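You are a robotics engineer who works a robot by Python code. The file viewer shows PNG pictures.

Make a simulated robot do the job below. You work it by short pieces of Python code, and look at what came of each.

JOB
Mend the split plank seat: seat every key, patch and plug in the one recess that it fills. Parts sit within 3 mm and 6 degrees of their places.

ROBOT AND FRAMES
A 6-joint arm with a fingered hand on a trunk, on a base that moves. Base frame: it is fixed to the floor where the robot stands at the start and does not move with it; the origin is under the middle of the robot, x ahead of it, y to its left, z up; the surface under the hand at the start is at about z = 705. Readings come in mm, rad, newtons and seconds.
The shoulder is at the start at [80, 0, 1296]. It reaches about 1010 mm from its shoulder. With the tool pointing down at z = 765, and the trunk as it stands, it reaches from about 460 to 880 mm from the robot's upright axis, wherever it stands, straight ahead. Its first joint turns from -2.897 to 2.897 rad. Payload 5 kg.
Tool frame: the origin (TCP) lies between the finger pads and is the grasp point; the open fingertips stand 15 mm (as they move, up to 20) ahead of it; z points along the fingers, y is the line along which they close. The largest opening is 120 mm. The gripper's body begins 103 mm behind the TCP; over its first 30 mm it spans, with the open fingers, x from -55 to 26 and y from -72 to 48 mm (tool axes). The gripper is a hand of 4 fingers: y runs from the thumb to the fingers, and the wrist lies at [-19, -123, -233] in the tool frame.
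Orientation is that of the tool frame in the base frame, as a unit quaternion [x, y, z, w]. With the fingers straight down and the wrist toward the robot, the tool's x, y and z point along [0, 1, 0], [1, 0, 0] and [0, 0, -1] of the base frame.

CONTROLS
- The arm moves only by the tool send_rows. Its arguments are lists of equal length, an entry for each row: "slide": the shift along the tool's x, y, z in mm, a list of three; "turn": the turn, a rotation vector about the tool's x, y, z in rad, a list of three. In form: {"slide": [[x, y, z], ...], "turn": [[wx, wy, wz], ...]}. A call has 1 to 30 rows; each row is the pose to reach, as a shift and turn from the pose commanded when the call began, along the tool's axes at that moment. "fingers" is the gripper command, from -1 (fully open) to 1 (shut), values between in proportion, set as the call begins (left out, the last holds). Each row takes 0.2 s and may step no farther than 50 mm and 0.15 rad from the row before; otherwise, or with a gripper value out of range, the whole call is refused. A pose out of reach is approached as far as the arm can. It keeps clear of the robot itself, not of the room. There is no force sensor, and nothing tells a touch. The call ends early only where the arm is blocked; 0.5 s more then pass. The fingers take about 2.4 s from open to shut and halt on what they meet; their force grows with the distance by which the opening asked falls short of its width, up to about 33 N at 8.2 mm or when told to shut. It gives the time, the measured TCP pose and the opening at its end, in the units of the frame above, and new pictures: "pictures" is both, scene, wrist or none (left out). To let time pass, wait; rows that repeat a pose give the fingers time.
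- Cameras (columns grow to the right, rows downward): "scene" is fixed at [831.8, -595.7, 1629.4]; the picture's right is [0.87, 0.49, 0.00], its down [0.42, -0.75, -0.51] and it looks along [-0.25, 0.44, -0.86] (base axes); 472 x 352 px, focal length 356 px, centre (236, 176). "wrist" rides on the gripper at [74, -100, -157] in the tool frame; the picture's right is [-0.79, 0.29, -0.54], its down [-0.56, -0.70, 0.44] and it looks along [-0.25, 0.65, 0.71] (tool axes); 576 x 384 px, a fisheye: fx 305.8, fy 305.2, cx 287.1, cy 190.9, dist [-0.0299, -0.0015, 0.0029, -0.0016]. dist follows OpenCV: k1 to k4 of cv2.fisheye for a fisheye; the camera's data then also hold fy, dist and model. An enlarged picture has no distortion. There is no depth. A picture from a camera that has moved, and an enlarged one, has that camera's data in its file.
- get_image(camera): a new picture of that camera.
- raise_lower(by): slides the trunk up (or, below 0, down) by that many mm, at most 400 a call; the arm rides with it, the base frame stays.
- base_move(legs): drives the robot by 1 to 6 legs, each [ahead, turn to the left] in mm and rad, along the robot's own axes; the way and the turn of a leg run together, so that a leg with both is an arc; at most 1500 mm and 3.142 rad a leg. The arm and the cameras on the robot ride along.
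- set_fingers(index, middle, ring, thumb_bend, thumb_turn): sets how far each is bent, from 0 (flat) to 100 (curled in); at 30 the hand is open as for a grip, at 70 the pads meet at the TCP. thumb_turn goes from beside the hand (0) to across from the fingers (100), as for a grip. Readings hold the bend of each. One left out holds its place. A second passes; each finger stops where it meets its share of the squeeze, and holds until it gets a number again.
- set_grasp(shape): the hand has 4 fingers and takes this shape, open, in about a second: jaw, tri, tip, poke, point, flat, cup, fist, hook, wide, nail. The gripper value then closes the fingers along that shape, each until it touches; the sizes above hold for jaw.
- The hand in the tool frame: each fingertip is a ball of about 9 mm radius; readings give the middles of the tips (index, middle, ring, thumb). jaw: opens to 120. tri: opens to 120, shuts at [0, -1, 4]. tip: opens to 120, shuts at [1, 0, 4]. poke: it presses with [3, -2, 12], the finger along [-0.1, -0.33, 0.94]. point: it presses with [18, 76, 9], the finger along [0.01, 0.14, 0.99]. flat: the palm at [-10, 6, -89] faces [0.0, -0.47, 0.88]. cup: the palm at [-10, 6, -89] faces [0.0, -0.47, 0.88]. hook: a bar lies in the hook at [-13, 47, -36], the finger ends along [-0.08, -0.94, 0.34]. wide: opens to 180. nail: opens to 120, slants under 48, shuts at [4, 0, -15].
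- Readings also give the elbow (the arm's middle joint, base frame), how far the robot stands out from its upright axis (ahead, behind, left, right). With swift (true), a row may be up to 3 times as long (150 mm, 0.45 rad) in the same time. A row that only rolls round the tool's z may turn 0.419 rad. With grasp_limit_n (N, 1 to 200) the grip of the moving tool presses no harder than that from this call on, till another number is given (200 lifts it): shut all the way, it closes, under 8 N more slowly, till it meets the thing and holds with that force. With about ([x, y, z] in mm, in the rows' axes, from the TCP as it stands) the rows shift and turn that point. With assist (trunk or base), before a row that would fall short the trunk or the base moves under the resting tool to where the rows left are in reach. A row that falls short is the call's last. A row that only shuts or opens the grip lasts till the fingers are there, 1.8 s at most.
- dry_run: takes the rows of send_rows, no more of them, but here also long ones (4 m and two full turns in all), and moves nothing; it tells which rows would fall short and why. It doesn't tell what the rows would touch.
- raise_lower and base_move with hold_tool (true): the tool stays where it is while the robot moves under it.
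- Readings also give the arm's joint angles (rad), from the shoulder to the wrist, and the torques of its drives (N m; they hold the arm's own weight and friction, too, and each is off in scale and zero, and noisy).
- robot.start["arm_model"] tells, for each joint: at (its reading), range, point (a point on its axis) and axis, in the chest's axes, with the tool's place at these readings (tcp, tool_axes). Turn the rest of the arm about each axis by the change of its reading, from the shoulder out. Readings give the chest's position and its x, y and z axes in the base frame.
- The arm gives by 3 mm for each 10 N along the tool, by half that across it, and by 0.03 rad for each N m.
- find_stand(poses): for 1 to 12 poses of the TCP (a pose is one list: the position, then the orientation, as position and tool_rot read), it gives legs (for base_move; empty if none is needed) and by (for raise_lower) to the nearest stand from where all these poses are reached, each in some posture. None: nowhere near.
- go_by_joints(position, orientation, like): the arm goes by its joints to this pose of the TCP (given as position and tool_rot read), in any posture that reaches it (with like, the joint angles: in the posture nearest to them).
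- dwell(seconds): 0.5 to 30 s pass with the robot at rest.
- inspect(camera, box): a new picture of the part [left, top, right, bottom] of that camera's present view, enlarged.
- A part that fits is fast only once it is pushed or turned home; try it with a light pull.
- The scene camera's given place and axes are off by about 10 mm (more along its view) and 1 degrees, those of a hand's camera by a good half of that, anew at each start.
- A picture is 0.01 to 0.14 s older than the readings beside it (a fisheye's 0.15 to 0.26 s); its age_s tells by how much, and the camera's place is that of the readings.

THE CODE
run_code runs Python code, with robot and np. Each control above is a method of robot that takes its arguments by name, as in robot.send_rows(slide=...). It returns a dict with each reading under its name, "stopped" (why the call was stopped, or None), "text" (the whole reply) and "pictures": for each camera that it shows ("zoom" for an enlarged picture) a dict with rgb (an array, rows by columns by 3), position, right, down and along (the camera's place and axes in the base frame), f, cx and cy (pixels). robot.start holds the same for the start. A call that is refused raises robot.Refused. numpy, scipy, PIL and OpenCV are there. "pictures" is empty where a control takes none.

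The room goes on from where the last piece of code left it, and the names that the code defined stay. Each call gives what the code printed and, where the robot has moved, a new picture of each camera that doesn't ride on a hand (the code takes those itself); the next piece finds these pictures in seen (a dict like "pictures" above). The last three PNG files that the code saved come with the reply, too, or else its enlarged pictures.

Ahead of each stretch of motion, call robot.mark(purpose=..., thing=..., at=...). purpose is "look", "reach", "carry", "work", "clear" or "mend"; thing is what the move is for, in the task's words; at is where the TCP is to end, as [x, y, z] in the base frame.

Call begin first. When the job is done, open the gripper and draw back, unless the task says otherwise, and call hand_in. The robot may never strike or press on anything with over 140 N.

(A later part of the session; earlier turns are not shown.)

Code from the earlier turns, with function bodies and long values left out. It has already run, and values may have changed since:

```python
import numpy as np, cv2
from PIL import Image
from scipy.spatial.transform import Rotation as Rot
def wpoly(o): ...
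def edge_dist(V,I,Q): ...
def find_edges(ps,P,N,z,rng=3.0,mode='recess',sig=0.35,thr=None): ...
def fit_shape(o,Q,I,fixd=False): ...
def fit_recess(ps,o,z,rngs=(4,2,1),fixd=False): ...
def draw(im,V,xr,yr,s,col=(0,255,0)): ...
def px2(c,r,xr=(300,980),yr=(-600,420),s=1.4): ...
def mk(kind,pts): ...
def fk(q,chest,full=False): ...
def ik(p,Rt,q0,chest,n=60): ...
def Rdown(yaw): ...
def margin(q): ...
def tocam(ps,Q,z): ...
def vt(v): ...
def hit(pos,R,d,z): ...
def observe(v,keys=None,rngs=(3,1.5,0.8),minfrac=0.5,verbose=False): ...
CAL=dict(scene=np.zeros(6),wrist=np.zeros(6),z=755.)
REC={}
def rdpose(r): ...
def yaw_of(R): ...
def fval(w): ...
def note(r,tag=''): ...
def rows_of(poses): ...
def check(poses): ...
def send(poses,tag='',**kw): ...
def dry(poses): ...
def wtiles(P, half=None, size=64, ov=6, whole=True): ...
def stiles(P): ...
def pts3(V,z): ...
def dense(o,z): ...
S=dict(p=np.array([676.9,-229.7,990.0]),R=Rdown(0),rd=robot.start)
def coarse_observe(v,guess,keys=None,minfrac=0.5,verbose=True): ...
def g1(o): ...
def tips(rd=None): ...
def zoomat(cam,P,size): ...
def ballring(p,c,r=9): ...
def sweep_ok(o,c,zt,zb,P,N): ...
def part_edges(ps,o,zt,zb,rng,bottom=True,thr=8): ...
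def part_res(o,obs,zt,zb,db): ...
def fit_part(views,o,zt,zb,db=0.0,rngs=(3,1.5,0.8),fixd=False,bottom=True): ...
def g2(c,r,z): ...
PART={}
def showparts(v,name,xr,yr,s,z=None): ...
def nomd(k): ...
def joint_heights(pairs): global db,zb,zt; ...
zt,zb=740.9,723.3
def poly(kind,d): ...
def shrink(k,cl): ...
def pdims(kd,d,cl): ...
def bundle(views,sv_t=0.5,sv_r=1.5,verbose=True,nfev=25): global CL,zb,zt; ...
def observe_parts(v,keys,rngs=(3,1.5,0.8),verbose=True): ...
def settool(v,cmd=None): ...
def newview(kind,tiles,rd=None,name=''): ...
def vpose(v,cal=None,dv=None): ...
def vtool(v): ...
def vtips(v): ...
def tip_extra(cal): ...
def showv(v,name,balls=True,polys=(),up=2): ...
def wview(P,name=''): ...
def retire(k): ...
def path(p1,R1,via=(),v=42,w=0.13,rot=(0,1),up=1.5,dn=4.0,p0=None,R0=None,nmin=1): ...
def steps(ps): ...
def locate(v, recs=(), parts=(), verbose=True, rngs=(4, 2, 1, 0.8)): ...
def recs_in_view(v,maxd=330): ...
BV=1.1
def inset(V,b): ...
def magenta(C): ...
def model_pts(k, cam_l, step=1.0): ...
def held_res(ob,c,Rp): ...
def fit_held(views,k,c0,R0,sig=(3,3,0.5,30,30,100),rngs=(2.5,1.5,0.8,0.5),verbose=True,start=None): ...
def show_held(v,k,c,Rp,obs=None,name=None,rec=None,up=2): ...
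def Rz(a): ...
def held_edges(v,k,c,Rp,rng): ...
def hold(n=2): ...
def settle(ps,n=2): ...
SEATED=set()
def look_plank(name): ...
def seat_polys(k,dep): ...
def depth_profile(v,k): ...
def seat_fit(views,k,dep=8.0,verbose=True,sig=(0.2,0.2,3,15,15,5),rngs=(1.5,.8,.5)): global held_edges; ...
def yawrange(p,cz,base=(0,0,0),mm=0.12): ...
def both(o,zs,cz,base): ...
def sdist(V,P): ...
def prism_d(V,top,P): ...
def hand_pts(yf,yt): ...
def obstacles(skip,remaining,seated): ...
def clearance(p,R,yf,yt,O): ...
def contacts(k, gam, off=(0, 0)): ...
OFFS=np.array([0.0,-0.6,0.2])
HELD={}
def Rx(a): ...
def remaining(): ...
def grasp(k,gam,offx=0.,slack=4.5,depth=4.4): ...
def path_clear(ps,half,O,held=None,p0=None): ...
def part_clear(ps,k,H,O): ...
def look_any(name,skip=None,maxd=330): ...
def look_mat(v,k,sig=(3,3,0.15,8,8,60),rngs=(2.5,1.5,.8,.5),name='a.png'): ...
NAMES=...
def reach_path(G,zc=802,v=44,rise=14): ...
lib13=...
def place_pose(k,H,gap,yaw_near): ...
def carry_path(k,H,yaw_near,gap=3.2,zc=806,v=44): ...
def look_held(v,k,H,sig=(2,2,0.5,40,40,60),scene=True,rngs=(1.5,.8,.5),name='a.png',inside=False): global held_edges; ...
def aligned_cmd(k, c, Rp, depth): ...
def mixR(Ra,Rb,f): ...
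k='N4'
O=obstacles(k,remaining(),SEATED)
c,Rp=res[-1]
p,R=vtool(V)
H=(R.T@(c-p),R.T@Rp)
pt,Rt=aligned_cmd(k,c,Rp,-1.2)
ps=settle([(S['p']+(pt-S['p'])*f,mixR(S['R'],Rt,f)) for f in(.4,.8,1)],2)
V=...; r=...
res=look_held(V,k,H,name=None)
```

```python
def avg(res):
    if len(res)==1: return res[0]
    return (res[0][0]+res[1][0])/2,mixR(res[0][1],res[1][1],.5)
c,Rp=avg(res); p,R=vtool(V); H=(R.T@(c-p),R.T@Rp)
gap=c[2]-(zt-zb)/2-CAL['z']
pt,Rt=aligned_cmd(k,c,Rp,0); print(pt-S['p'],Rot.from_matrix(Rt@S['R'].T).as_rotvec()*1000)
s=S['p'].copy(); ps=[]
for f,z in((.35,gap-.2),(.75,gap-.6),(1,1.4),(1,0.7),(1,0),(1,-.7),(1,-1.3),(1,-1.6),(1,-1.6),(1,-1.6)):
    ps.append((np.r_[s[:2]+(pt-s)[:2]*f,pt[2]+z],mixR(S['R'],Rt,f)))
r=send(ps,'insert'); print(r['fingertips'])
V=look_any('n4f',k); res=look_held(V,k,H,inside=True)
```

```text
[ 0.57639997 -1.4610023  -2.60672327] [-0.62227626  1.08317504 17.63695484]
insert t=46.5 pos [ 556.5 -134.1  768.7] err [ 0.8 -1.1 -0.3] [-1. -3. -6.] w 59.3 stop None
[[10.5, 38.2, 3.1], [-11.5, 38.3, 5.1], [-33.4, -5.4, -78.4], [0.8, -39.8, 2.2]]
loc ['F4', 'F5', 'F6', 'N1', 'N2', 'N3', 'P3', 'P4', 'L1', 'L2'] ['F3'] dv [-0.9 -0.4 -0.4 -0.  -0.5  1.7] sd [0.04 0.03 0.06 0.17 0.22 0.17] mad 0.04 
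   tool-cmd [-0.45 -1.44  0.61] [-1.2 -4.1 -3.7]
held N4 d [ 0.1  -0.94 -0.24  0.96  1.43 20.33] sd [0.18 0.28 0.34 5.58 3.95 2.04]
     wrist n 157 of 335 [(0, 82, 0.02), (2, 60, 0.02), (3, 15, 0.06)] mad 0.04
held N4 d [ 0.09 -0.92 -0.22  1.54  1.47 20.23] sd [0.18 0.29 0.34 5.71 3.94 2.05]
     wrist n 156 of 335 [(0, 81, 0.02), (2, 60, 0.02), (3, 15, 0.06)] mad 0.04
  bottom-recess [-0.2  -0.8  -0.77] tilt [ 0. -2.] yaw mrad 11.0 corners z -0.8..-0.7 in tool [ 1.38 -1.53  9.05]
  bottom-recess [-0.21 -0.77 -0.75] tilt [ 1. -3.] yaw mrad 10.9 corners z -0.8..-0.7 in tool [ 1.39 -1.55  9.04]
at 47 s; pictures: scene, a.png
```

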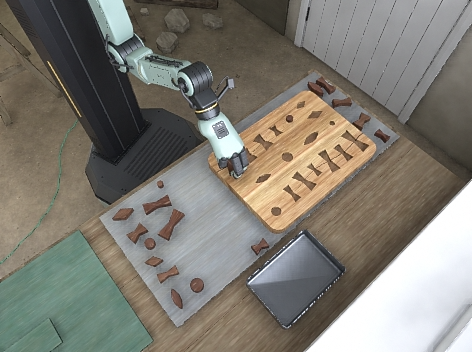

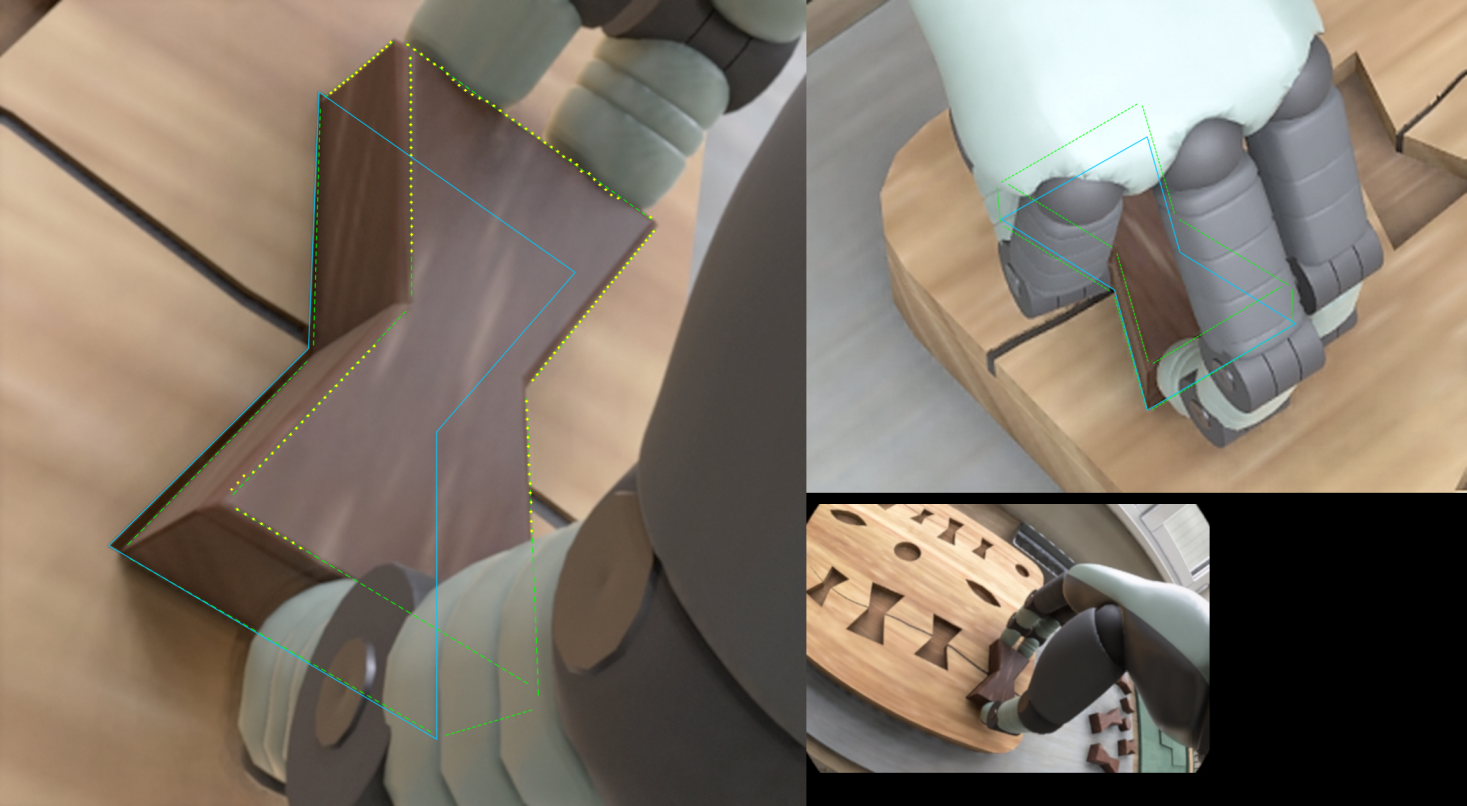

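```python
c,Rp=avg(res); p,R=vtool(V); H=(R.T@(c-p),R.T@Rp)
pt,Rt=aligned_cmd(k,c,Rp,0.76); pt[:2]+=[0.1,-0.15]; print(pt-S['p'],Rot.from_matrix(Rt@S['R'].T).as_rotvec()*1000)
s=S['p'].copy(); ps=[]
for f,z in((.4,0),(.8,0),(1,-.2),(1,-.8),(1,-1.4),(1,-1.6),(1,-1.6)):
    ps.append((np.r_[s[:2]+(pt-s)[:2]*f,s[2]+z],mixR(S['R'],Rt,f)))
r=send(ps,'slide'); print(r['fingertips'])
V=look_any('n4g',k); res=look_held(V,k,H,inside=True)
```

```text
[0.29247476 0.66227245 0.00173363] [ -2.24009358  -0.47590058 -10.94437929]
slide t=48.0 pos [ 555.4 -133.6  767.2] err [-0.6 -1.2 -0.2] [ 4. -3. -4.] w 59.0 stop None
[[11.3, 38.9, 3.7], [-11.2, 39.3, 5.4], [-33.4, -5.4, -78.4], [0.8, -39.8, 2.2]]
loc ['F4', 'F5', 'F6', 'N1', 'N2', 'N3', 'P3', 'P4', 'L1', 'L2'] ['F3'] dv [-0.3  0.1  0.4 -2.  -0.3  1.5] sd [0.04 0.03 0.06 0.17 0.22 0.17] mad 0.04 
   tool-cmd [-1.06 -1.77  0.44] [ 1.2 -3.3 -2.7]
held N4 d [  0.53  -0.29  -0.26   5.6  -13.16   6.07] sd [0.18 0.29 0.35 5.49 4.44 2.11]
     wrist n 155 of 335 [(0, 80, 0.02), (2, 61, 0.02), (3, 14, 0.07)] mad 0.05
held N4 d [  0.53  -0.29  -0.27   4.96 -13.81   6.28] sd [0.18 0.29 0.35 5.45 4.38 2.1 ]
     wrist n 153 of 335 [(0, 79, 0.03), (2, 60, 0.02), (3, 14, 0.07)] mad 0.05
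  bottom-recess [ 0.14 -0.68 -2.8 ] tilt [-12.  -8.] yaw mrad 7.1 corners z -3.3..-2.3 in tool [ 1.38 -0.94  9.32]
  bottom-recess [ 0.14 -0.69 -2.8 ] tilt [-13.  -7.] yaw mrad 7.3 corners z -3.3..-2.3 in tool [ 1.37 -0.95  9.32]
at 48 s; pictures: scene, a.png
```

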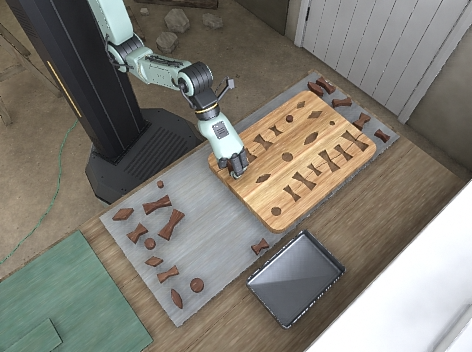

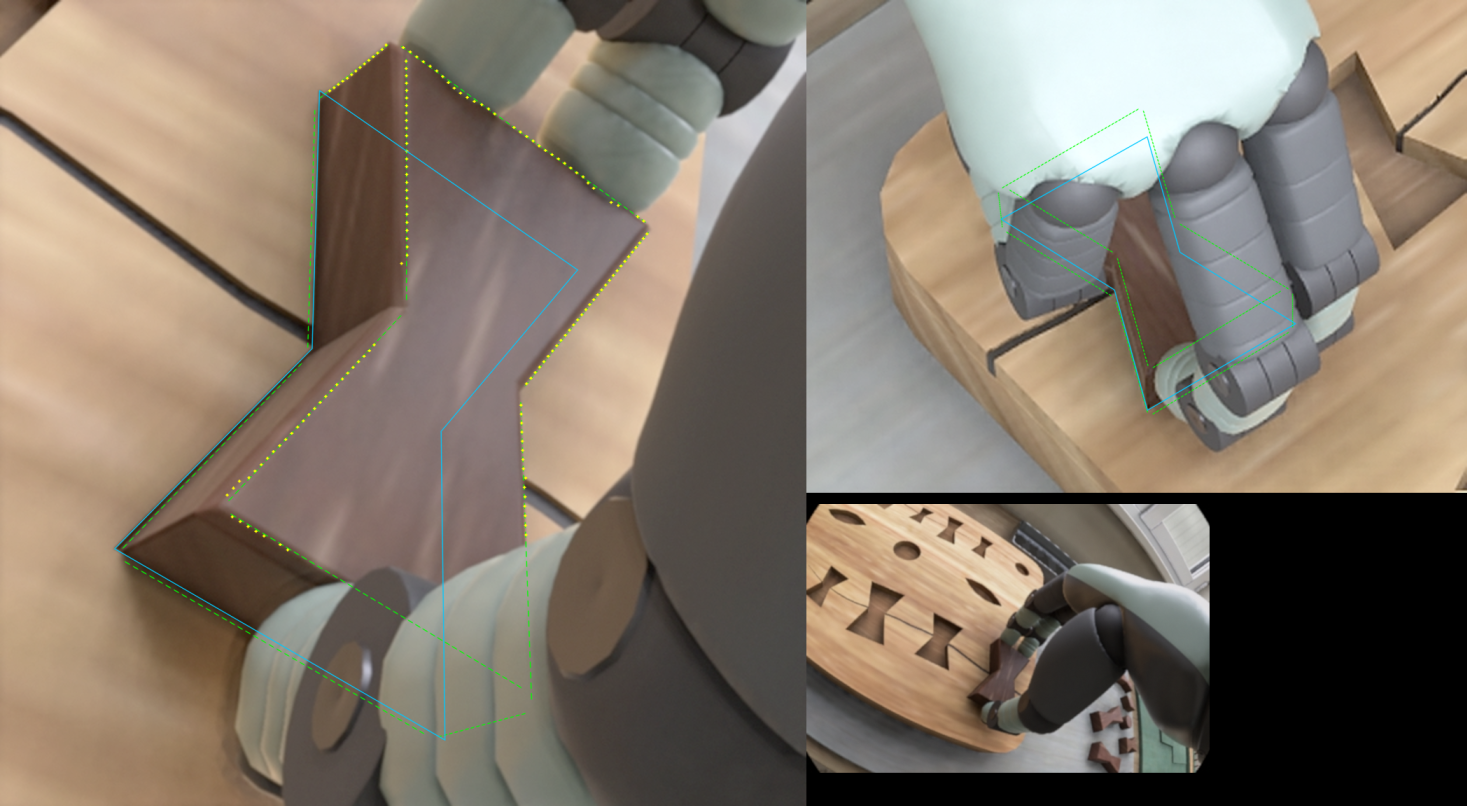

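```python
lib14=r'''
def release_press(k,extra=9,push=5.5,off=None,verbose=True,tipx=11.2):
    o=REC[k]; w=S['rd']['width']+extra; yf=w/2+8.5; s=S['p'].copy(); R0=S['R']
    R1=Rdown(yaw_of(R0))@Rx(0.025); top=CAL['z']-8.7+zt-zb+BV
    off=OFFS if off is None else off
    pc=np.array([o['x'],o['y'],top+9])-R1@np.array([tipx,yf,4.6])-off     # commanded pose at first touch
    ps=[(s+[0,0,-0.9],R0),(s+[0,0,-0.6],R0)]
    mid=path(pc+[0,0,3.5],R1,via=[np.r_[s[:2],pc[2]+6],pc+[0,0,8]],v=17,w=0.05,up=1.2,dn=1.5,p0=ps[-1][0],R0=R0,rot=(0.2,0.9))
    ps+=mid+[(pc+[0,0,d],R1) for d in(-0.5,-3.5,-push,-push)]
    if verbose: print(steps(ps),check(ps))
    robot.mark(purpose='work',thing=NAMES[k],at=[float(x) for x in ps[-1][0]])
    r=send(ps,'press',fingers=fval(w)); print(r['fingertips'])
    SEATED.add(k); V=look_any(k+'p',k)
    ZW=zoomat('wrist',[o['x'],o['y'],CAL['z']+6],int(max(70,max(o['d'])*1.5+35))); ZW['dv']=V['dv']
    c,Rp,obs=seat_fit([ZW],k,dep=8.6,rngs=(2.5,1.5,.8,.5)); a=show_held(ZW,k,c,Rp,obs,None,k)
    im=np.zeros((1152,1152+576,3),np.uint8); im[:,:1152]=a; im[:384,1152:]=V['full']['rgb']
    Image.fromarray(cv2.resize(im,None,fx=.6,fy=.6,interpolation=cv2.INTER_AREA)).save('a.png')
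    return V
'''
exec(lib14); open('lib14.py','w').write(lib14)
V=release_press('N4',off=np.array([-.4,-1.5,0]))
```

```text
[ 0.9  0.3  6.4 14.6 15.3 14.6  4.2  4.   3.   2.   0. ] {'margin': np.float64(0.43), 'err': np.float64(0.0), 'elbow': 887, 'dq': np.float64(0.05), 'q': array([ 0.27, -0.07,  0.  ,  2.11, -0.12, -1.44,  0.18])}
press t=51.2 pos [ 513.3 -122.5  774.6] err [ 1.1 -1.1  2.8] [ -2. -14.  -4.] w 67.2 stop None
[[11.0, 43.5, 5.1], [-11.0, 43.5, 5.1], [-32.8, -7.9, -66.3], [0.2, -44.2, 2.9]]
loc ['F5', 'F6', 'N1', 'N2', 'N3', 'P3', 'L2'] ['F3', 'P1'] dv [-1.4 -1.1 -0.5  1.1  4.3  0.9] sd [0.05 0.04 0.05 0.32 0.18 0.21] mad 0.05 
   tool-cmd [ 0.06 -1.54  3.01] [-0.2 -9.4 -3.5]
held N4 d [ 1.400e-01  1.000e-02  2.000e-02  1.794e+01 -5.580e+00  2.800e-01] sd [0.13 0.14 0.21 6.18 3.36 1.93]
     wrist n 130 of 320 [(0, 40, 0.07), (2, 69, 0.09), (3, 21, -0.06)] mad 0.09
  seat N4 wall bottom below rim 8.58 tilt [ -6. -18.]
at 51 s; pictures: scene, a.png
```

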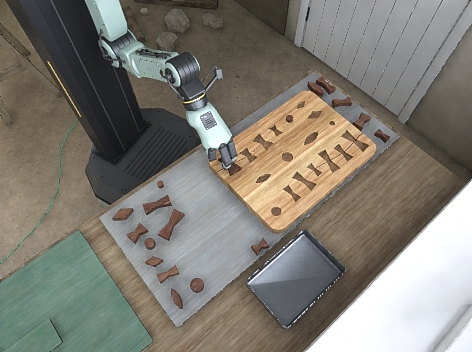

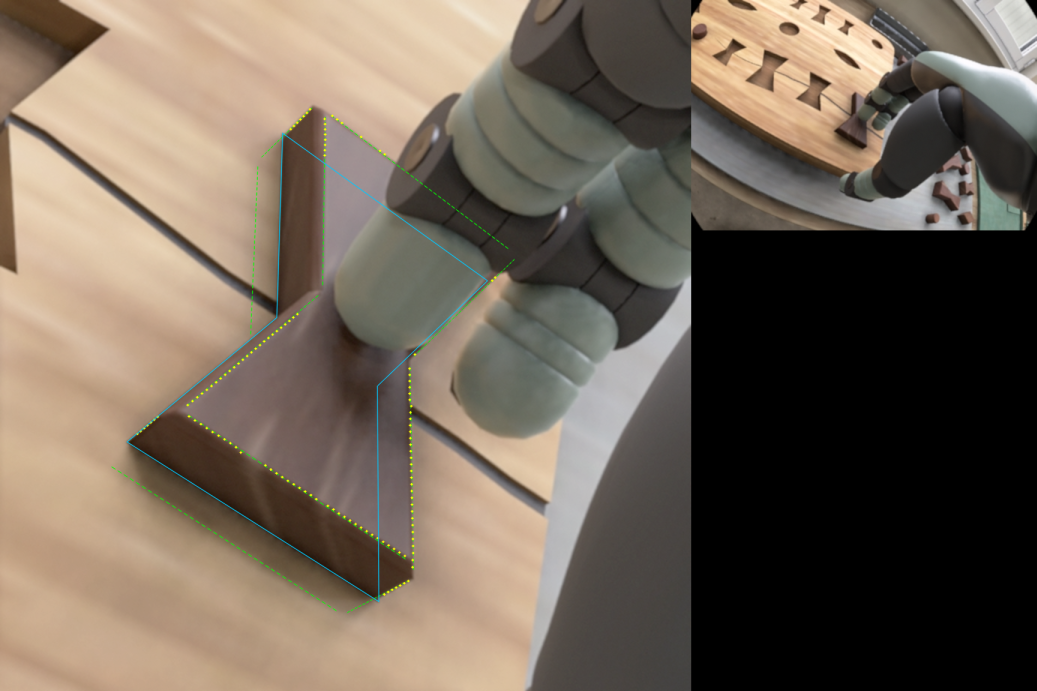

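```python
OFFS=np.array([-0.3,-1.1,-0.3])
lib15=r'''
def do_reach(k,gam,offx=0.,slack=4.5,zc=802,go=True,depth=4.4):
    G=grasp(k,gam,offx,slack,depth); ps=settle(reach_path(G,zc),1); ck=check(ps)
    pc=path_clear(ps[2:],G['half'],obstacles(k,remaining(),SEATED-{S.get('last')})) if False else None
    O=obstacles(k,remaining(),SEATED); pc=min(clearance(p+OFFS,R,G['half'],-G['half'],O)+(i,) for i,(p,R) in enumerate(ps) if i>=2)
    print(k,'yaw %.0f w %.0f'%(np.degrees(G['yaw']),G['w']),len(ps),ck,'clear',pc)
    assert ck['err']<0.5 and ck['margin']>0.05 and pc[0]>-0.5 and len(ps)<=30
    if not go: return G
    robot.mark(purpose='reach',thing=NAMES[k],at=[float(x) for x in G['p']])
    r=send(ps,'reach',fingers=fval(G['w'])); assert not r['stopped']
    V=look_any(k+'a',k); c,Rp,H=look_mat(V,k); G['V']=V; G['H']=H
    o=PART[k]; G['want']=G['R'].T@(np.array([o['x'],o['y'],(zt+zb)/2])-G['p']); G['err']=H[0]-G['want']; print('  off by (tool axes)',np.round(G['err'],2))
    return G
def do_grip(G,force=8,tol=(2.2,2.5,1.3)):
    k=G['k']; e=G['err']-[0,0,0.4]
    assert np.abs(e).max()<5
    if (np.abs(e)>np.array(tol)).any():
        t=S['p']+S['R']@e*0.85; send([(S['p']+(t-S['p'])*.6,S['R']),(t,S['R'])],'adj')
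    r=send(hold(1),'grip',fingers=1,grasp_limit_n=force); print(r['fingertips'])
    V=look_any(k+'b',k); c,Rp,H=look_mat(V,k,sig=(3,3,0.25,25,25,80),rngs=(3.5,2,1,.6,.5),name='b.png'); HELD.update(k=k,H=H,w=r['width']); return H
def do_carry(yaw,gap=4.0,zc=806,go=True):
    k,H=HELD['k'],HELD['H']; ps=settle(carry_path(k,H,yaw,gap,zc),2); ck=check(ps); O=obstacles(k,remaining(),SEATED)
    half=HELD['w']/2+9; pc=min(clearance(p+OFFS,R,half,-half,O)+(i,) for i,(p,R) in enumerate(ps) if i>=1); qc=part_clear(ps[1:-5],k,H,O)
    print(k,'carry',len(ps),'yaw %.0f'%np.degrees(yaw_of(ps[-1][1])),ck,'hand',pc,'part',min(qc))
    assert ck['err']<0.5 and ck['margin']>0.03 and pc[0]>0 and min(qc)[0]>2 and len(ps)<=30
    if not go: return
    robot.mark(purpose='carry',thing=NAMES[k],at=[float(x) for x in ps[-1][0]+[0,0,-gap-3]])
    r=send(ps,'carry'); print(r['fingertips']); assert not r['stopped']
    return do_look(k+'c')
def do_look(name,inside=False,img='c.png',**kw):
    k=HELD['k']; V=look_any(name,k); res=look_held(V,k,HELD['H'],inside=inside,name=img,**kw)
    c,Rp=avg(res); p,R=vtool(V); HELD.update(H=(R.T@(c-p),R.T@Rp),c=c,Rp=Rp,V=V,off=p-S['p']); return V
def do_insert(depth=2.8,gain=1.0,drift=0.45):
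    k,c,Rp=HELD['k'],HELD['c'],HELD['Rp']; gap=c[2]-(zt-zb)/2-CAL['z']
    pt,Rt=aligned_cmd(k,c,Rp,0); s=S['p'].copy()
    pt=pt+(HELD['off']-OFFS)*drift     # part of the present error fades as the arm moves on
    print('  shift',np.round(pt-s,2),np.round(Rot.from_matrix(Rt@S['R'].T).as_rotvec()*1000,1),'gap %.1f'%gap)
    g=s[2]-pt[2]; ps=[]
    for f,z in((.45,max(g-.4,1.6)),(.85,max(g*.65,1.5)),(1,1.3),(1,0.4),(1,-.5),(1,-1.4),(1,-depth+.5),(1,-depth),(1,-depth)):
        ps.append((np.r_[s[:2]+(pt-s)[:2]*f*gain,pt[2]+z],mixR(S['R'],Rt,f)))
    r=send(ps,'insert'); print(r['fingertips'])
    return do_look(k+'d',inside=True,img='a.png',sig=(2,2,0.7,50,50,60),rngs=(2.2,1.2,.7,.5))
'''
exec(lib15); open('lib15.py','w').write(lib15)
G=do_reach('P3',-30)
H=do_grip(G,force=5,tol=(1.3,2.5,1.3))
```

```text
P3 yaw -30 w 40 17 {'margin': np.float64(0.41), 'err': np.float64(0.0), 'elbow': 887, 'dq': np.float64(0.16), 'q': array([ 0.75,  0.65,  0.  ,  0.96,  0.17, -0.95, -0.28])} clear (20.4, 'F6', 15)
reach t=54.7 pos [ 652.6 -470.6  740.4] err [-1.1 -1.8  0.6] [5. 1. 0.] w 41.3 stop None
loc [] ['F6', 'N1'] dv [-0.8 -0.3 -0.2 -2.  -0.6  1.3] sd [0.14 0.24 0.37 3.36 3.62 1.57] mad 0.11 
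   tool-cmd [-2.23 -2.36  0.44] [ 1.7 -1.1  1.1]
held P3 d [ 0.42 -1.12  0.06 -5.57 -2.99 -0.  ] sd [0.09 0.13 0.14 5.01 5.55 0.1 ]
     wrist n 77 of 102 [(0, 24, -0.04), (1, 13, -0.03), (2, 23, -0.02), (3, 17, -0.13)] mad 0.12
  in tool [ 1.27  2.25 10.26] tilt [-3.  6.]
  off by (tool axes) [1.27 1.94 0.75]
grip t=55.8 pos [ 652.6 -470.6  740.5] err [-1.1 -1.8  0.7] [5. 1. 0.] w 29.5 stop None
[[11.4, 23.2, 3.6], [-12.1, 21.9, 5.0], [-32.8, -7.9, -67.3], [-0.1, -24.9, 3.6]]
loc [] ['F6', 'N1'] dv [-0.6 -0.5  0.1 -1.9 -0.9  1.1] sd [0.13 0.24 0.37 3.36 3.63 1.56] mad 0.12 
   tool-cmd [-2.06 -2.42  0.83] [ 1.9 -1.4  0.7]
held P3 d [-2.06  0.72  0.09 -9.53  5.4  -0.  ] sd [0.12 0.17 0.22 5.91 9.33 0.1 ]
     wrist n 53 of 102 [(0, 20, -0.01), (1, 10, -0.24), (2, 12, 0.0), (3, 11, -0.02)] mad 0.07
  in tool [ 1.59 -1.   10.51] tilt [ 5. 10.]
at 56 s; pictures: scene, a.png, b.png
```

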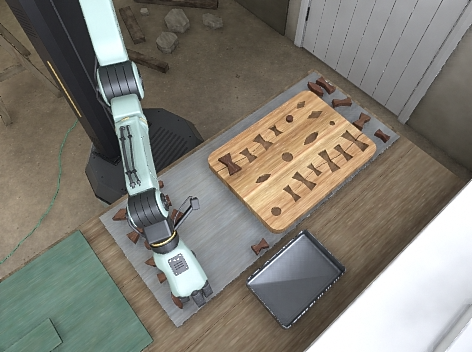

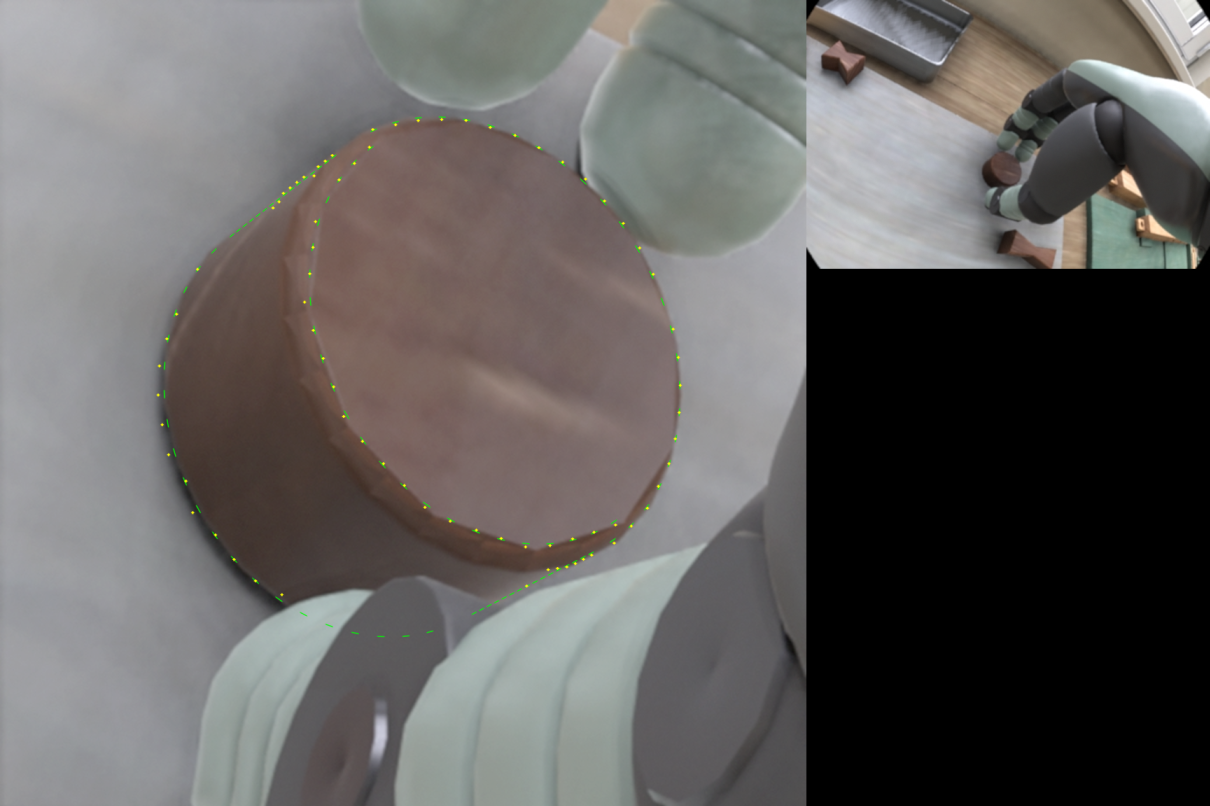

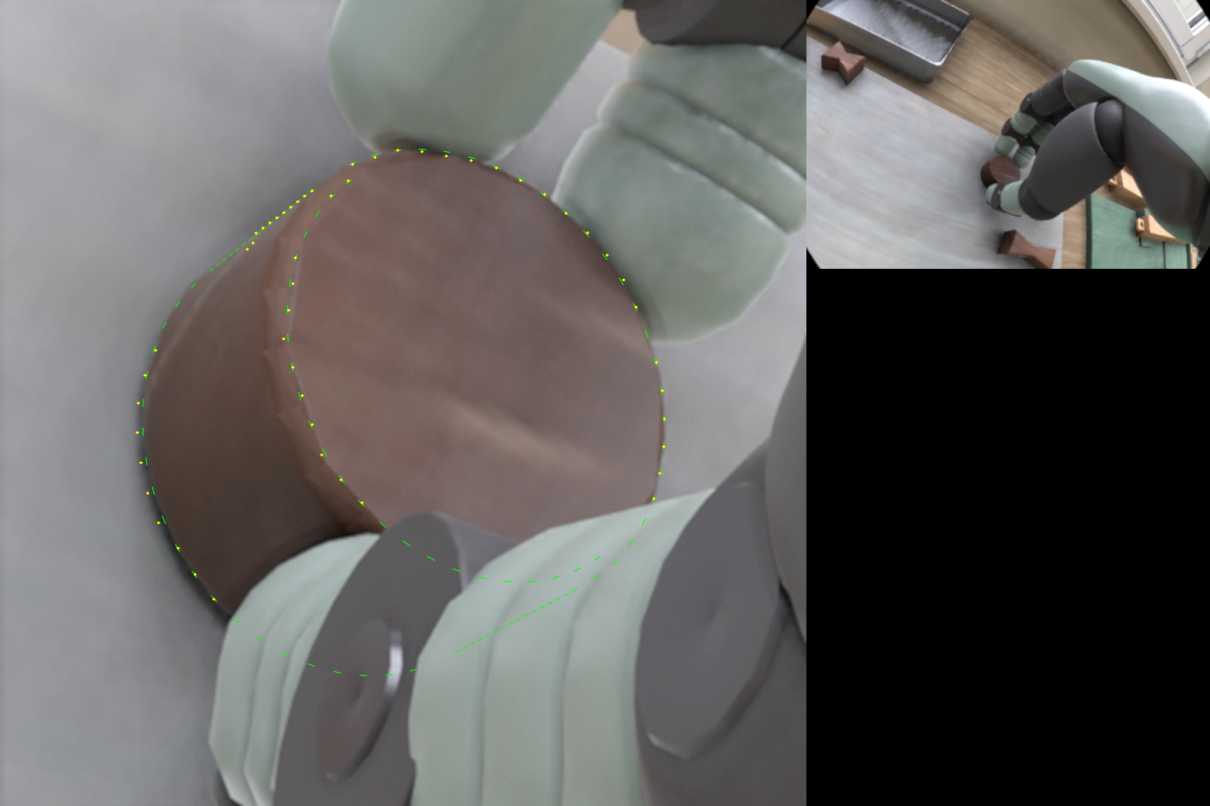

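```python
V=do_carry(-12)
```

```text
P3 carry 20 yaw -12 {'margin': np.float64(0.65), 'err': np.float64(0.0), 'elbow': 915, 'dq': np.float64(0.13), 'q': array([ 0.04,  0.28,  0.  ,  1.67, -0.1 , -1.28,  0.17])} hand (10.2, 'plank', 17) part (18.7, 'plank')
carry t=60.0 pos [691.3 -24.7 778.5] err [ 0.3 -1.4  2.4] [ 6.  0. -4.] w 25.3 stop None
[[10.9, 22.1, 3.5], [-11.0, 20.3, 5.1], [-33.0, -7.6, -76.1], [0.5, -24.8, 4.7]]
loc ['F1', 'F2', 'F3', 'F4', 'N1', 'P1', 'L1', 'L2', 'D1'] ['N2'] dv [-0.4 -0.3 -1.  -1.4 -0.8  1.8] sd [0.03 0.03 0.04 0.24 0.26 0.16] mad 0.05 
   tool-cmd [ 0.05 -1.93  1.3 ] [ 4.9 -0.8 -1.4]
held P3 d [  0.7    0.09  -0.18  13.09 -39.69  -0.  ] sd [0.22 0.19 0.33 6.32 9.11 0.1 ]
     wrist n 36 of 101 [(0, 10, 0.03), (1, 5, 0.05), (2, 14, 0.03), (3, 7, -0.05)] mad 0.06
held P3 d [  0.61   0.15  -0.07  13.44 -38.18  -0.  ] sd [0.11 0.09 0.15 6.05 9.04 0.1 ]
     wrist n 36 of 101 [(0, 10, 0.04), (1, 5, 0.08), (2, 14, 0.03), (3, 7, -0.06)] mad 0.07
     scene n 2 of 78 [(1, 1, -0.01), (3, 1, 0.11)] mad 0.06
  bottom-recess [ 1.45 -0.56  5.44] tilt [-41. -16.] yaw mrad 310.7 corners z 4.7..6.2 in tool [ 1.82 -0.34 10.72]
  bottom-recess [ 1.34 -0.49  5.55] tilt [-40. -17.] yaw mrad 310.7 corners z 4.8..6.3 in tool [ 1.86 -0.44 10.6 ]
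at 60 s; pictures: scene, c.png
```

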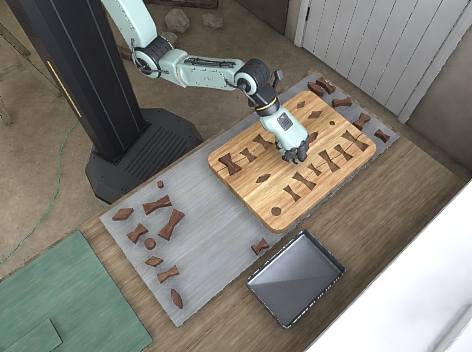

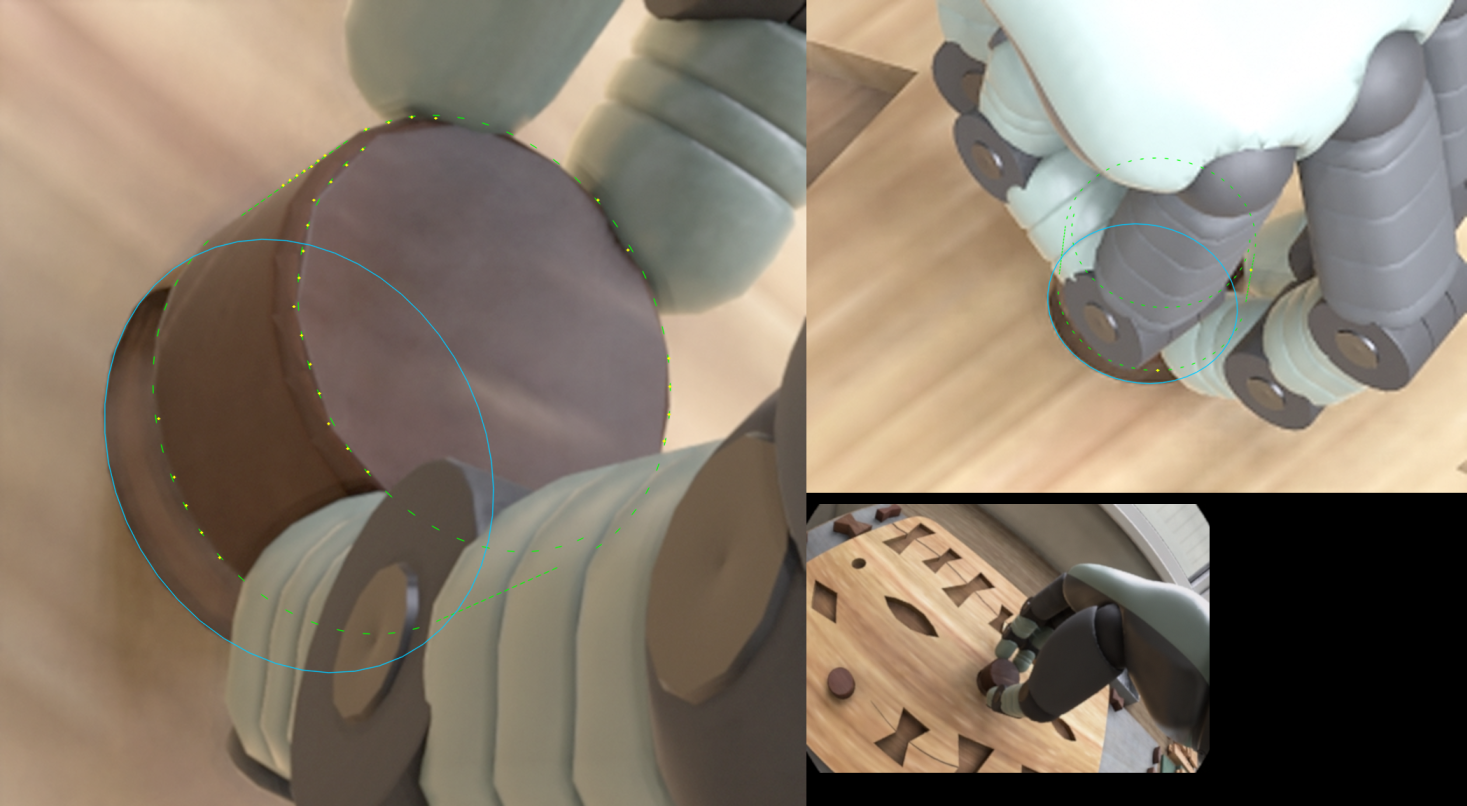

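```python
V=do_insert()
```

```text
shift [-0.49  0.46 -4.75] [-16.6  40.5  -0.1] gap 5.5
insert t=62.0 pos [691.6 -24.2 769.2] err [ 1.1 -1.4  0.7] [ 2. -5. -4.] w 26.3 stop None
[[11.6, 22.4, 5.6], [-11.0, 20.3, 5.1], [-32.8, -5.8, -76.1], [-0.1, -24.1, 3.0]]
loc ['F1', 'F2', 'F3', 'F4', 'N1', 'P1', 'L1', 'L2', 'D1'] ['N2'] dv [-0.9 -0.4  0.5 -0.2 -0.4  1.8] sd [0.03 0.03 0.04 0.24 0.25 0.16] mad 0.05 
   tool-cmd [-0.11 -2.17  1.22] [ 2.4 -5.6 -1.7]
held P3 d [  0.71  -0.29  -0.18 -36.63  59.75  -0.  ] sd [0.37 0.33 0.52 7.79 7.75 0.1 ]
     wrist n 40 of 102 [(0, 17, 0.01), (2, 14, 0.0), (3, 9, 0.04)] mad 0.05
held P3 d [  0.65  -0.21  -0.09 -35.05  59.66  -0.  ] sd [0.37 0.34 0.53 7.9  7.76 0.1 ]
     wrist n 40 of 102 [(0, 17, 0.01), (2, 14, 0.01), (3, 9, 0.04)] mad 0.05
  bottom-recess [ 0.21 -1.3  -2.36] tilt [55. 39.] yaw mrad 310.1 corners z -3.5..-1.2 in tool [ 1.72  0.36 10.84]
  bottom-recess [ 0.15 -1.21 -2.27] tilt [55. 37.] yaw mrad 310.2 corners z -3.4..-1.2 in tool [ 1.78  0.29 10.75]
at 62 s; pictures: scene, a.png
```

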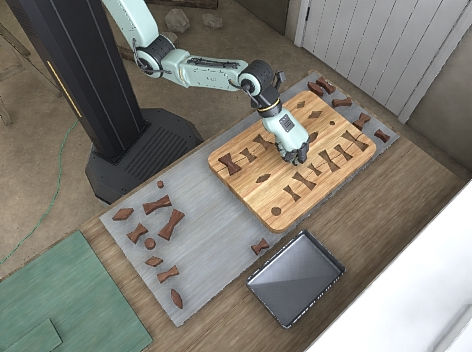

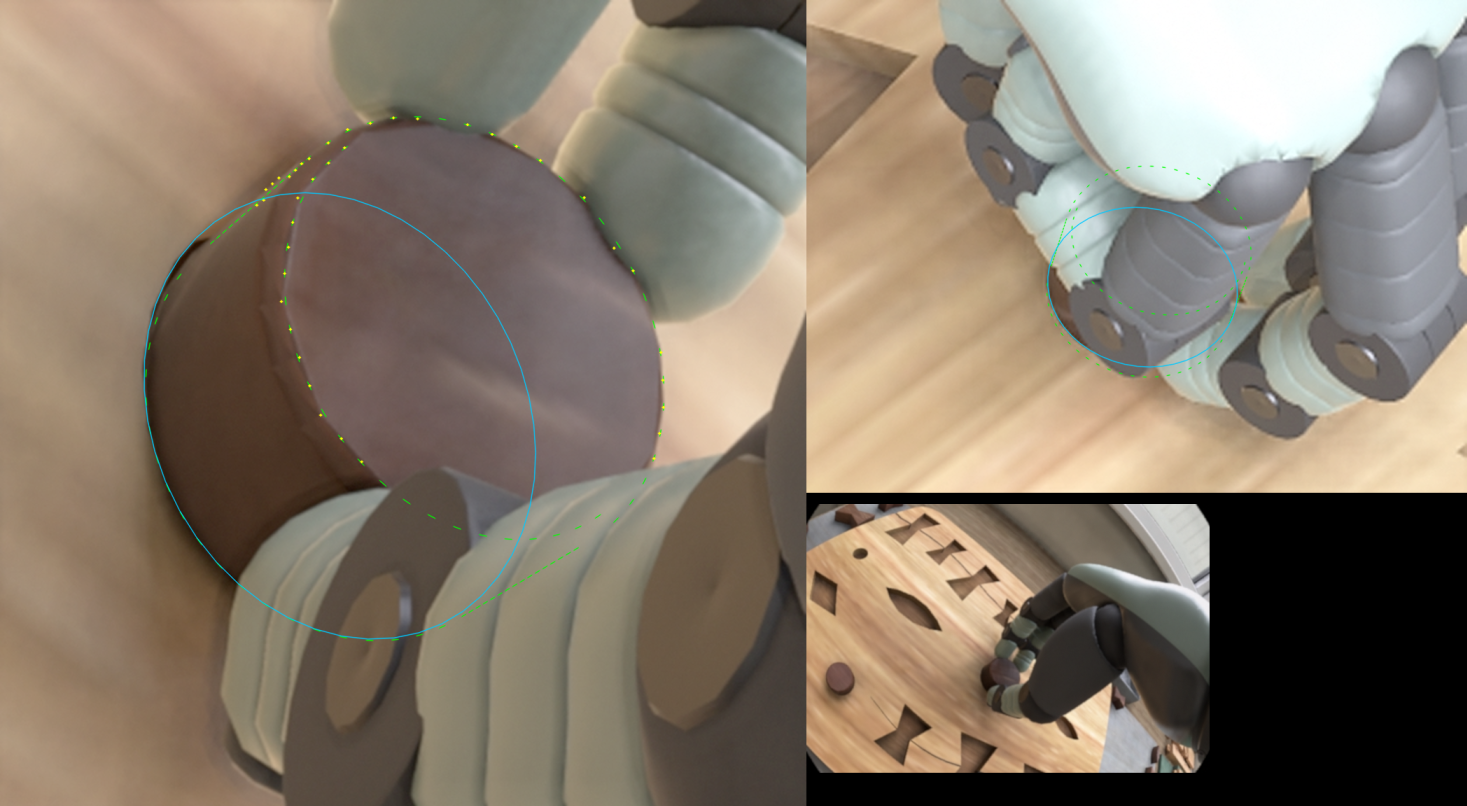

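```python
def do_slide(dx,dy,dz=-1.0,dyaw=0.,name='e'):
    s=S['p'].copy(); Rt=Rz(dyaw)@S['R']; ps=[]
    for f,z in((.4,0),(.8,0),(1,.15),(1,.6),(1,1),(1,1)):
        ps.append((s+[dx*f,dy*f,dz*z],mixR(S['R'],Rt,f)))
    r=send(ps,'slide'); print(r['fingertips'])
    return do_look(HELD['k']+name,inside=True,img='a.png',sig=(2,2,0.7,50,50,60),rngs=(2.2,1.2,.7,.5))
V=do_slide(0.6,0.9,-0.8)
```

```text
slide t=63.4 pos [691.  -23.7 768.9] err [-0.1 -1.8  1.2] [-1. -5. -4.] w 26.6 stop None
[[11.6, 22.4, 5.6], [-11.0, 20.3, 5.1], [-32.8, -5.8, -76.1], [-0.1, -24.1, 3.0]]
loc ['F1', 'F2', 'F3', 'F4', 'N1', 'P1', 'L1', 'L2', 'D1'] [] dv [-0.3 -0.6 -0.6  0.8 -1.1  2.3] sd [0.03 0.03 0.04 0.25 0.25 0.17] mad 0.04 
   tool-cmd [-0.36 -2.18  0.47] [ 2.1 -5.1 -1.6]
held P3 d [-0.32  0.23  0.52 -1.29  5.46  0.  ] sd [0.39 0.35 0.54 8.51 8.24 0.1 ]
     wrist n 37 of 102 [(0, 14, 0.02), (2, 14, 0.03), (3, 9, -0.16)] mad 0.13
held P3 d [-0.37  0.28  0.56  0.24  6.34  0.  ] sd [0.39 0.35 0.54 8.58 8.33 0.1 ]
     wrist n 38 of 102 [(0, 15, 0.01), (2, 14, 0.03), (3, 9, -0.16)] mad 0.14
  bottom-recess [ 0.15 -0.14 -3.34] tilt [61. 40.] yaw mrad 310.2 corners z -4.6..-2.1 in tool [ 1.9  -0.04 10.28]
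  bottom-recess [ 0.09 -0.09 -3.3 ] tilt [62. 38.] yaw mrad 310.3 corners z -4.5..-2.1 in tool [ 1.94 -0.1  10.24]
at 63 s; pictures: scene, a.png
```

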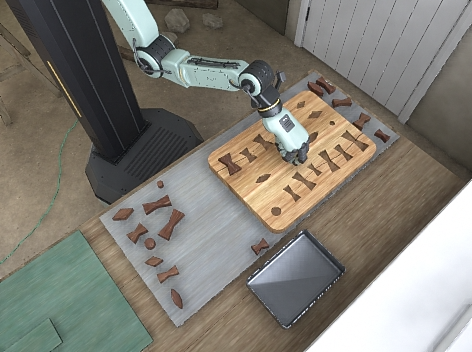

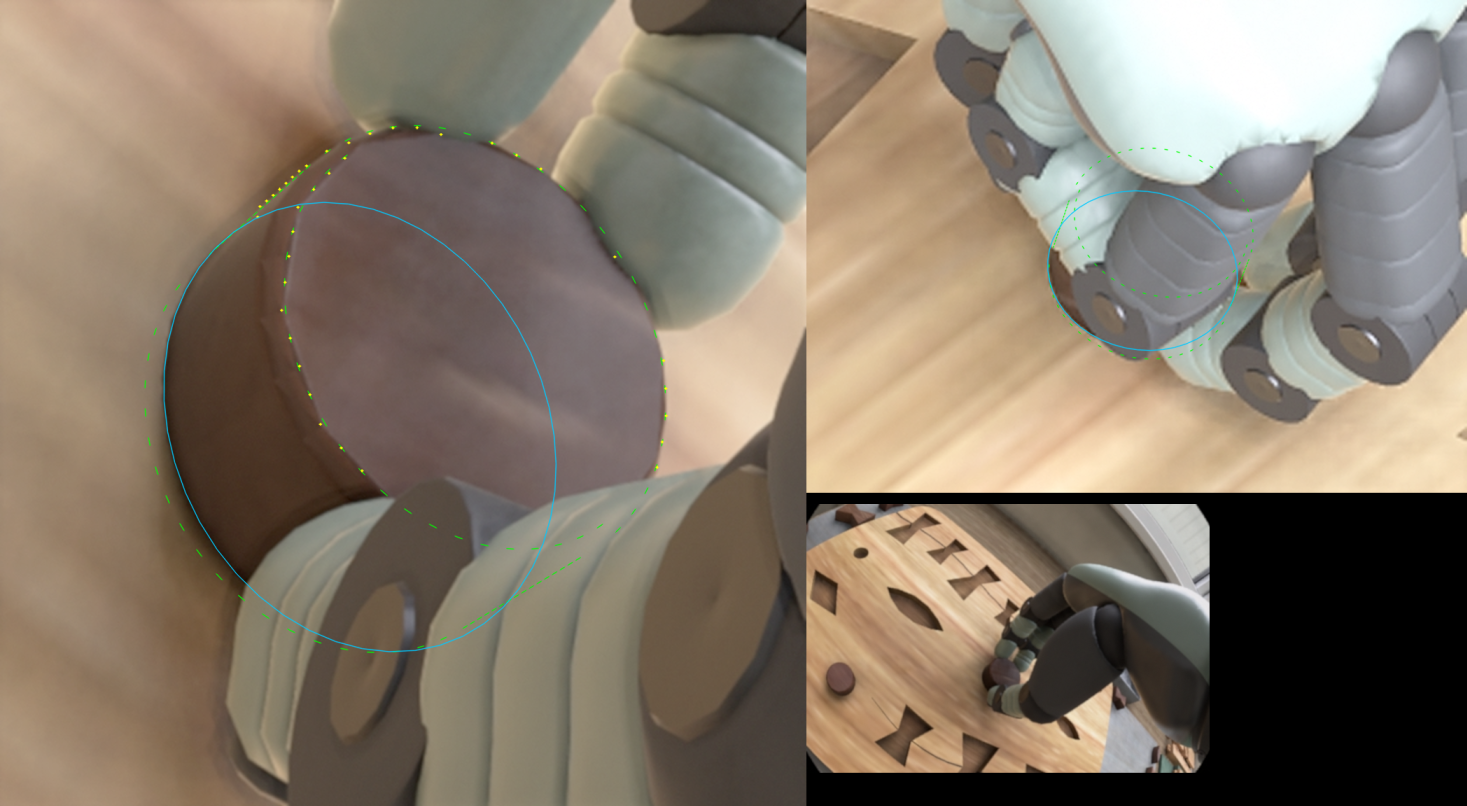

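```python
src=lib14.replace("via=[np.r_[s[:2],pc[2]+6],pc+[0,0,8]]","via=[np.r_[s[:2],pc[2]+11],pc+[0,0,12]]").replace("path(pc+[0,0,3.5]","path(pc+[0,0,4]").replace("off=OFFS if off is None else off","off=np.r_[HELD['off'][:2],0] if off is None else off")
exec(src); open('lib14.py','w').write(src)
V=release_press('P3',extra=12)
```

```text
[ 0.9  0.3  5.5 12.8 12.8 12.2  3.8  4.5  3.   2.   0. ] {'margin': np.float64(0.61), 'err': np.float64(0.0), 'elbow': 910, 'dq': np.float64(0.04), 'q': array([ 0.05,  0.24,  0.  ,  1.73, -0.1 , -1.36,  0.16])}
press t=66.9 pos [662.2 -26.  775.4] err [ 0.8 -0.5  4. ] [ 1. -7. -5.] w 37.6 stop None
[[12.1, 27.2, 4.8], [-10.5, 29.3, 3.9], [-32.8, -7.6, -66.0], [-0.1, -28.8, 4.5]]
loc ['F1', 'F2', 'F3', 'F4', 'N1', 'N2', 'P1', 'L1', 'D1'] [] dv [-1.  -0.6 -0.  -0.7  1.3  2.2] sd [0.03 0.03 0.06 0.28 0.26 0.17] mad 0.05 
   tool-cmd [ 0.48 -1.83  4.08] [-0.3 -6.6 -2.1]
held P3 d [ 0.01 -0.14  0.3   6.78  5.83 -0.  ] sd [0.15 0.12 0.24 6.33 7.56 0.1 ]
     wrist n 50 of 102 [(0, 13, 0.06), (2, 23, 0.09), (3, 14, 0.03)] mad 0.11
  seat P3 wall bottom below rim 8.30 tilt [ 6. -7.]
at 67 s; pictures: scene, a.png
```

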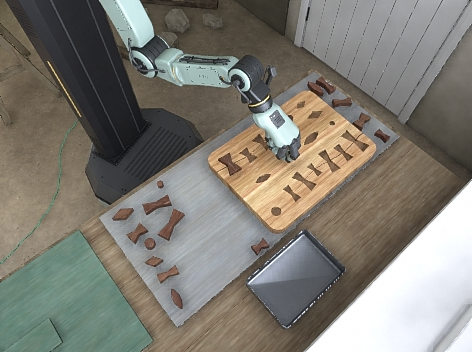

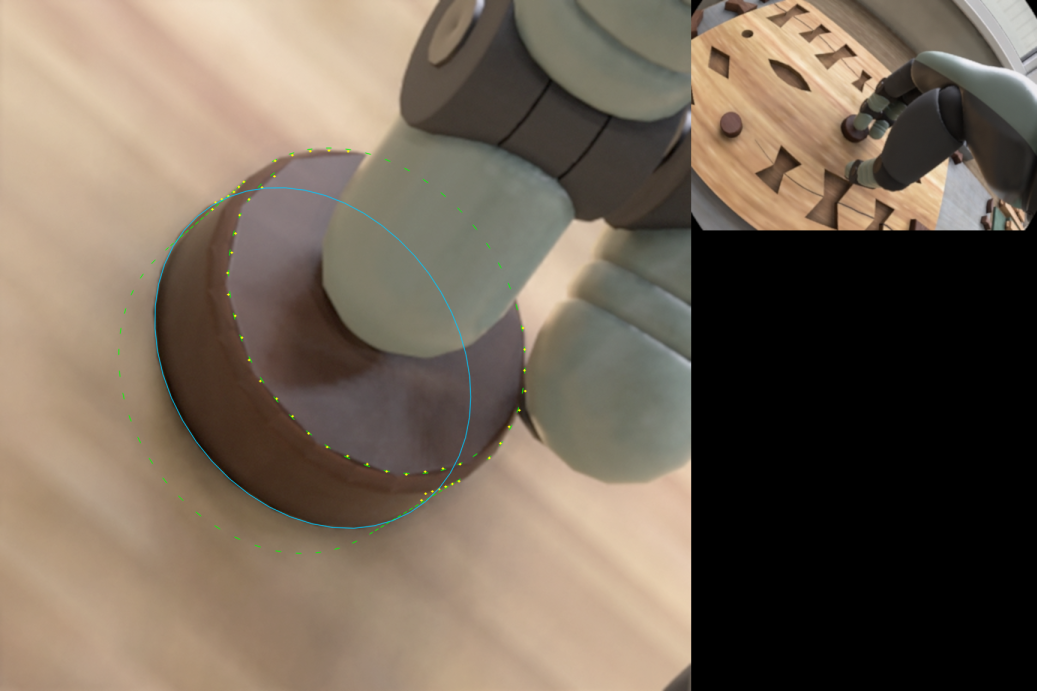

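```python
OFF_R=np.array([-1.5,-2.0,0.3]); OFF_P=np.array([-0.1,-1.7,0.0])
OFFS=OFF_R
G=do_reach('N3',180)
H=do_grip(G,force=8)
```

```text
N3 yaw 258 w 57 21 {'margin': np.float64(0.34), 'err': np.float64(0.0), 'elbow': 899, 'dq': np.float64(0.07), 'q': array([ 0.69,  0.25,  0.  ,  1.61, -0.58, -1.51,  1.01])} clear (17.3, 'F3', 19)
reach t=71.5 pos [ 437.6 -432.9  740.2] err [-1.1 -0.9  1. ] [ 2. -3.  3.] w 55.6 stop None
loc [] ['L2', 'F6', 'D2', 'P4'] dv [-3.3  0.4 -0.4  3.4  1.3 -0.3] sd [0.1  0.32 0.39 3.19 2.29 1.39] mad 0.14 
   tool-cmd [-4.   -0.75  0.61] [ 6.  -1.5  2.2]
held N3 d [-0.4  -0.34 -0.04  1.97 -0.41 17.34] sd [0.11 0.14 0.15 6.33 6.29 4.06]
     wrist n 90 of 260 [(0, 33, 0.1), (1, 39, 0.08), (2, 4, 0.33), (3, 14, -0.01)] mad 0.10
  in tool [2.38 0.26 9.84] tilt [-0. -2.]
  off by (tool axes) [2.38 1.2  0.37]
adj t=72.2 pos [ 440.3 -433.5  739.3] err [-0.1 -0.1  0.1] [ 4. -3.  3.] w 55.6 stop None
grip t=73.5 pos [ 440.2 -433.4  739.3] err [-0.2 -0.   0.1] [ 4. -3.  3.] w 44.9 stop None
[[11.8, 30.6, 3.5], [-11.8, 31.0, 4.2], [-32.3, -7.6, -71.2], [1.3, -31.2, 3.7]]
loc [] ['L2', 'F6', 'D2', 'P4'] dv [-2.8  0.2 -0.5  2.9  0.1  0.4] sd [0.11 0.32 0.39 3.29 2.54 1.74] mad 0.16 
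   tool-cmd [-3.24  0.15 -0.18] [ 6.3 -2.5  2.4]
held N3 d [  0.47   1.29   0.09   9.66  84.15 -13.96] sd [0.14 0.18 0.23 8.75 4.72 3.08]
     wrist n 119 of 260 [(0, 35, -0.13), (1, 36, 0.01), (2, 36, -0.04), (3, 12, -0.14)] mad 0.07
  in tool [ 0.31 -1.48  8.94] tilt [ 84. -10.]
at 74 s; pictures: scene, a.png, b.png
```

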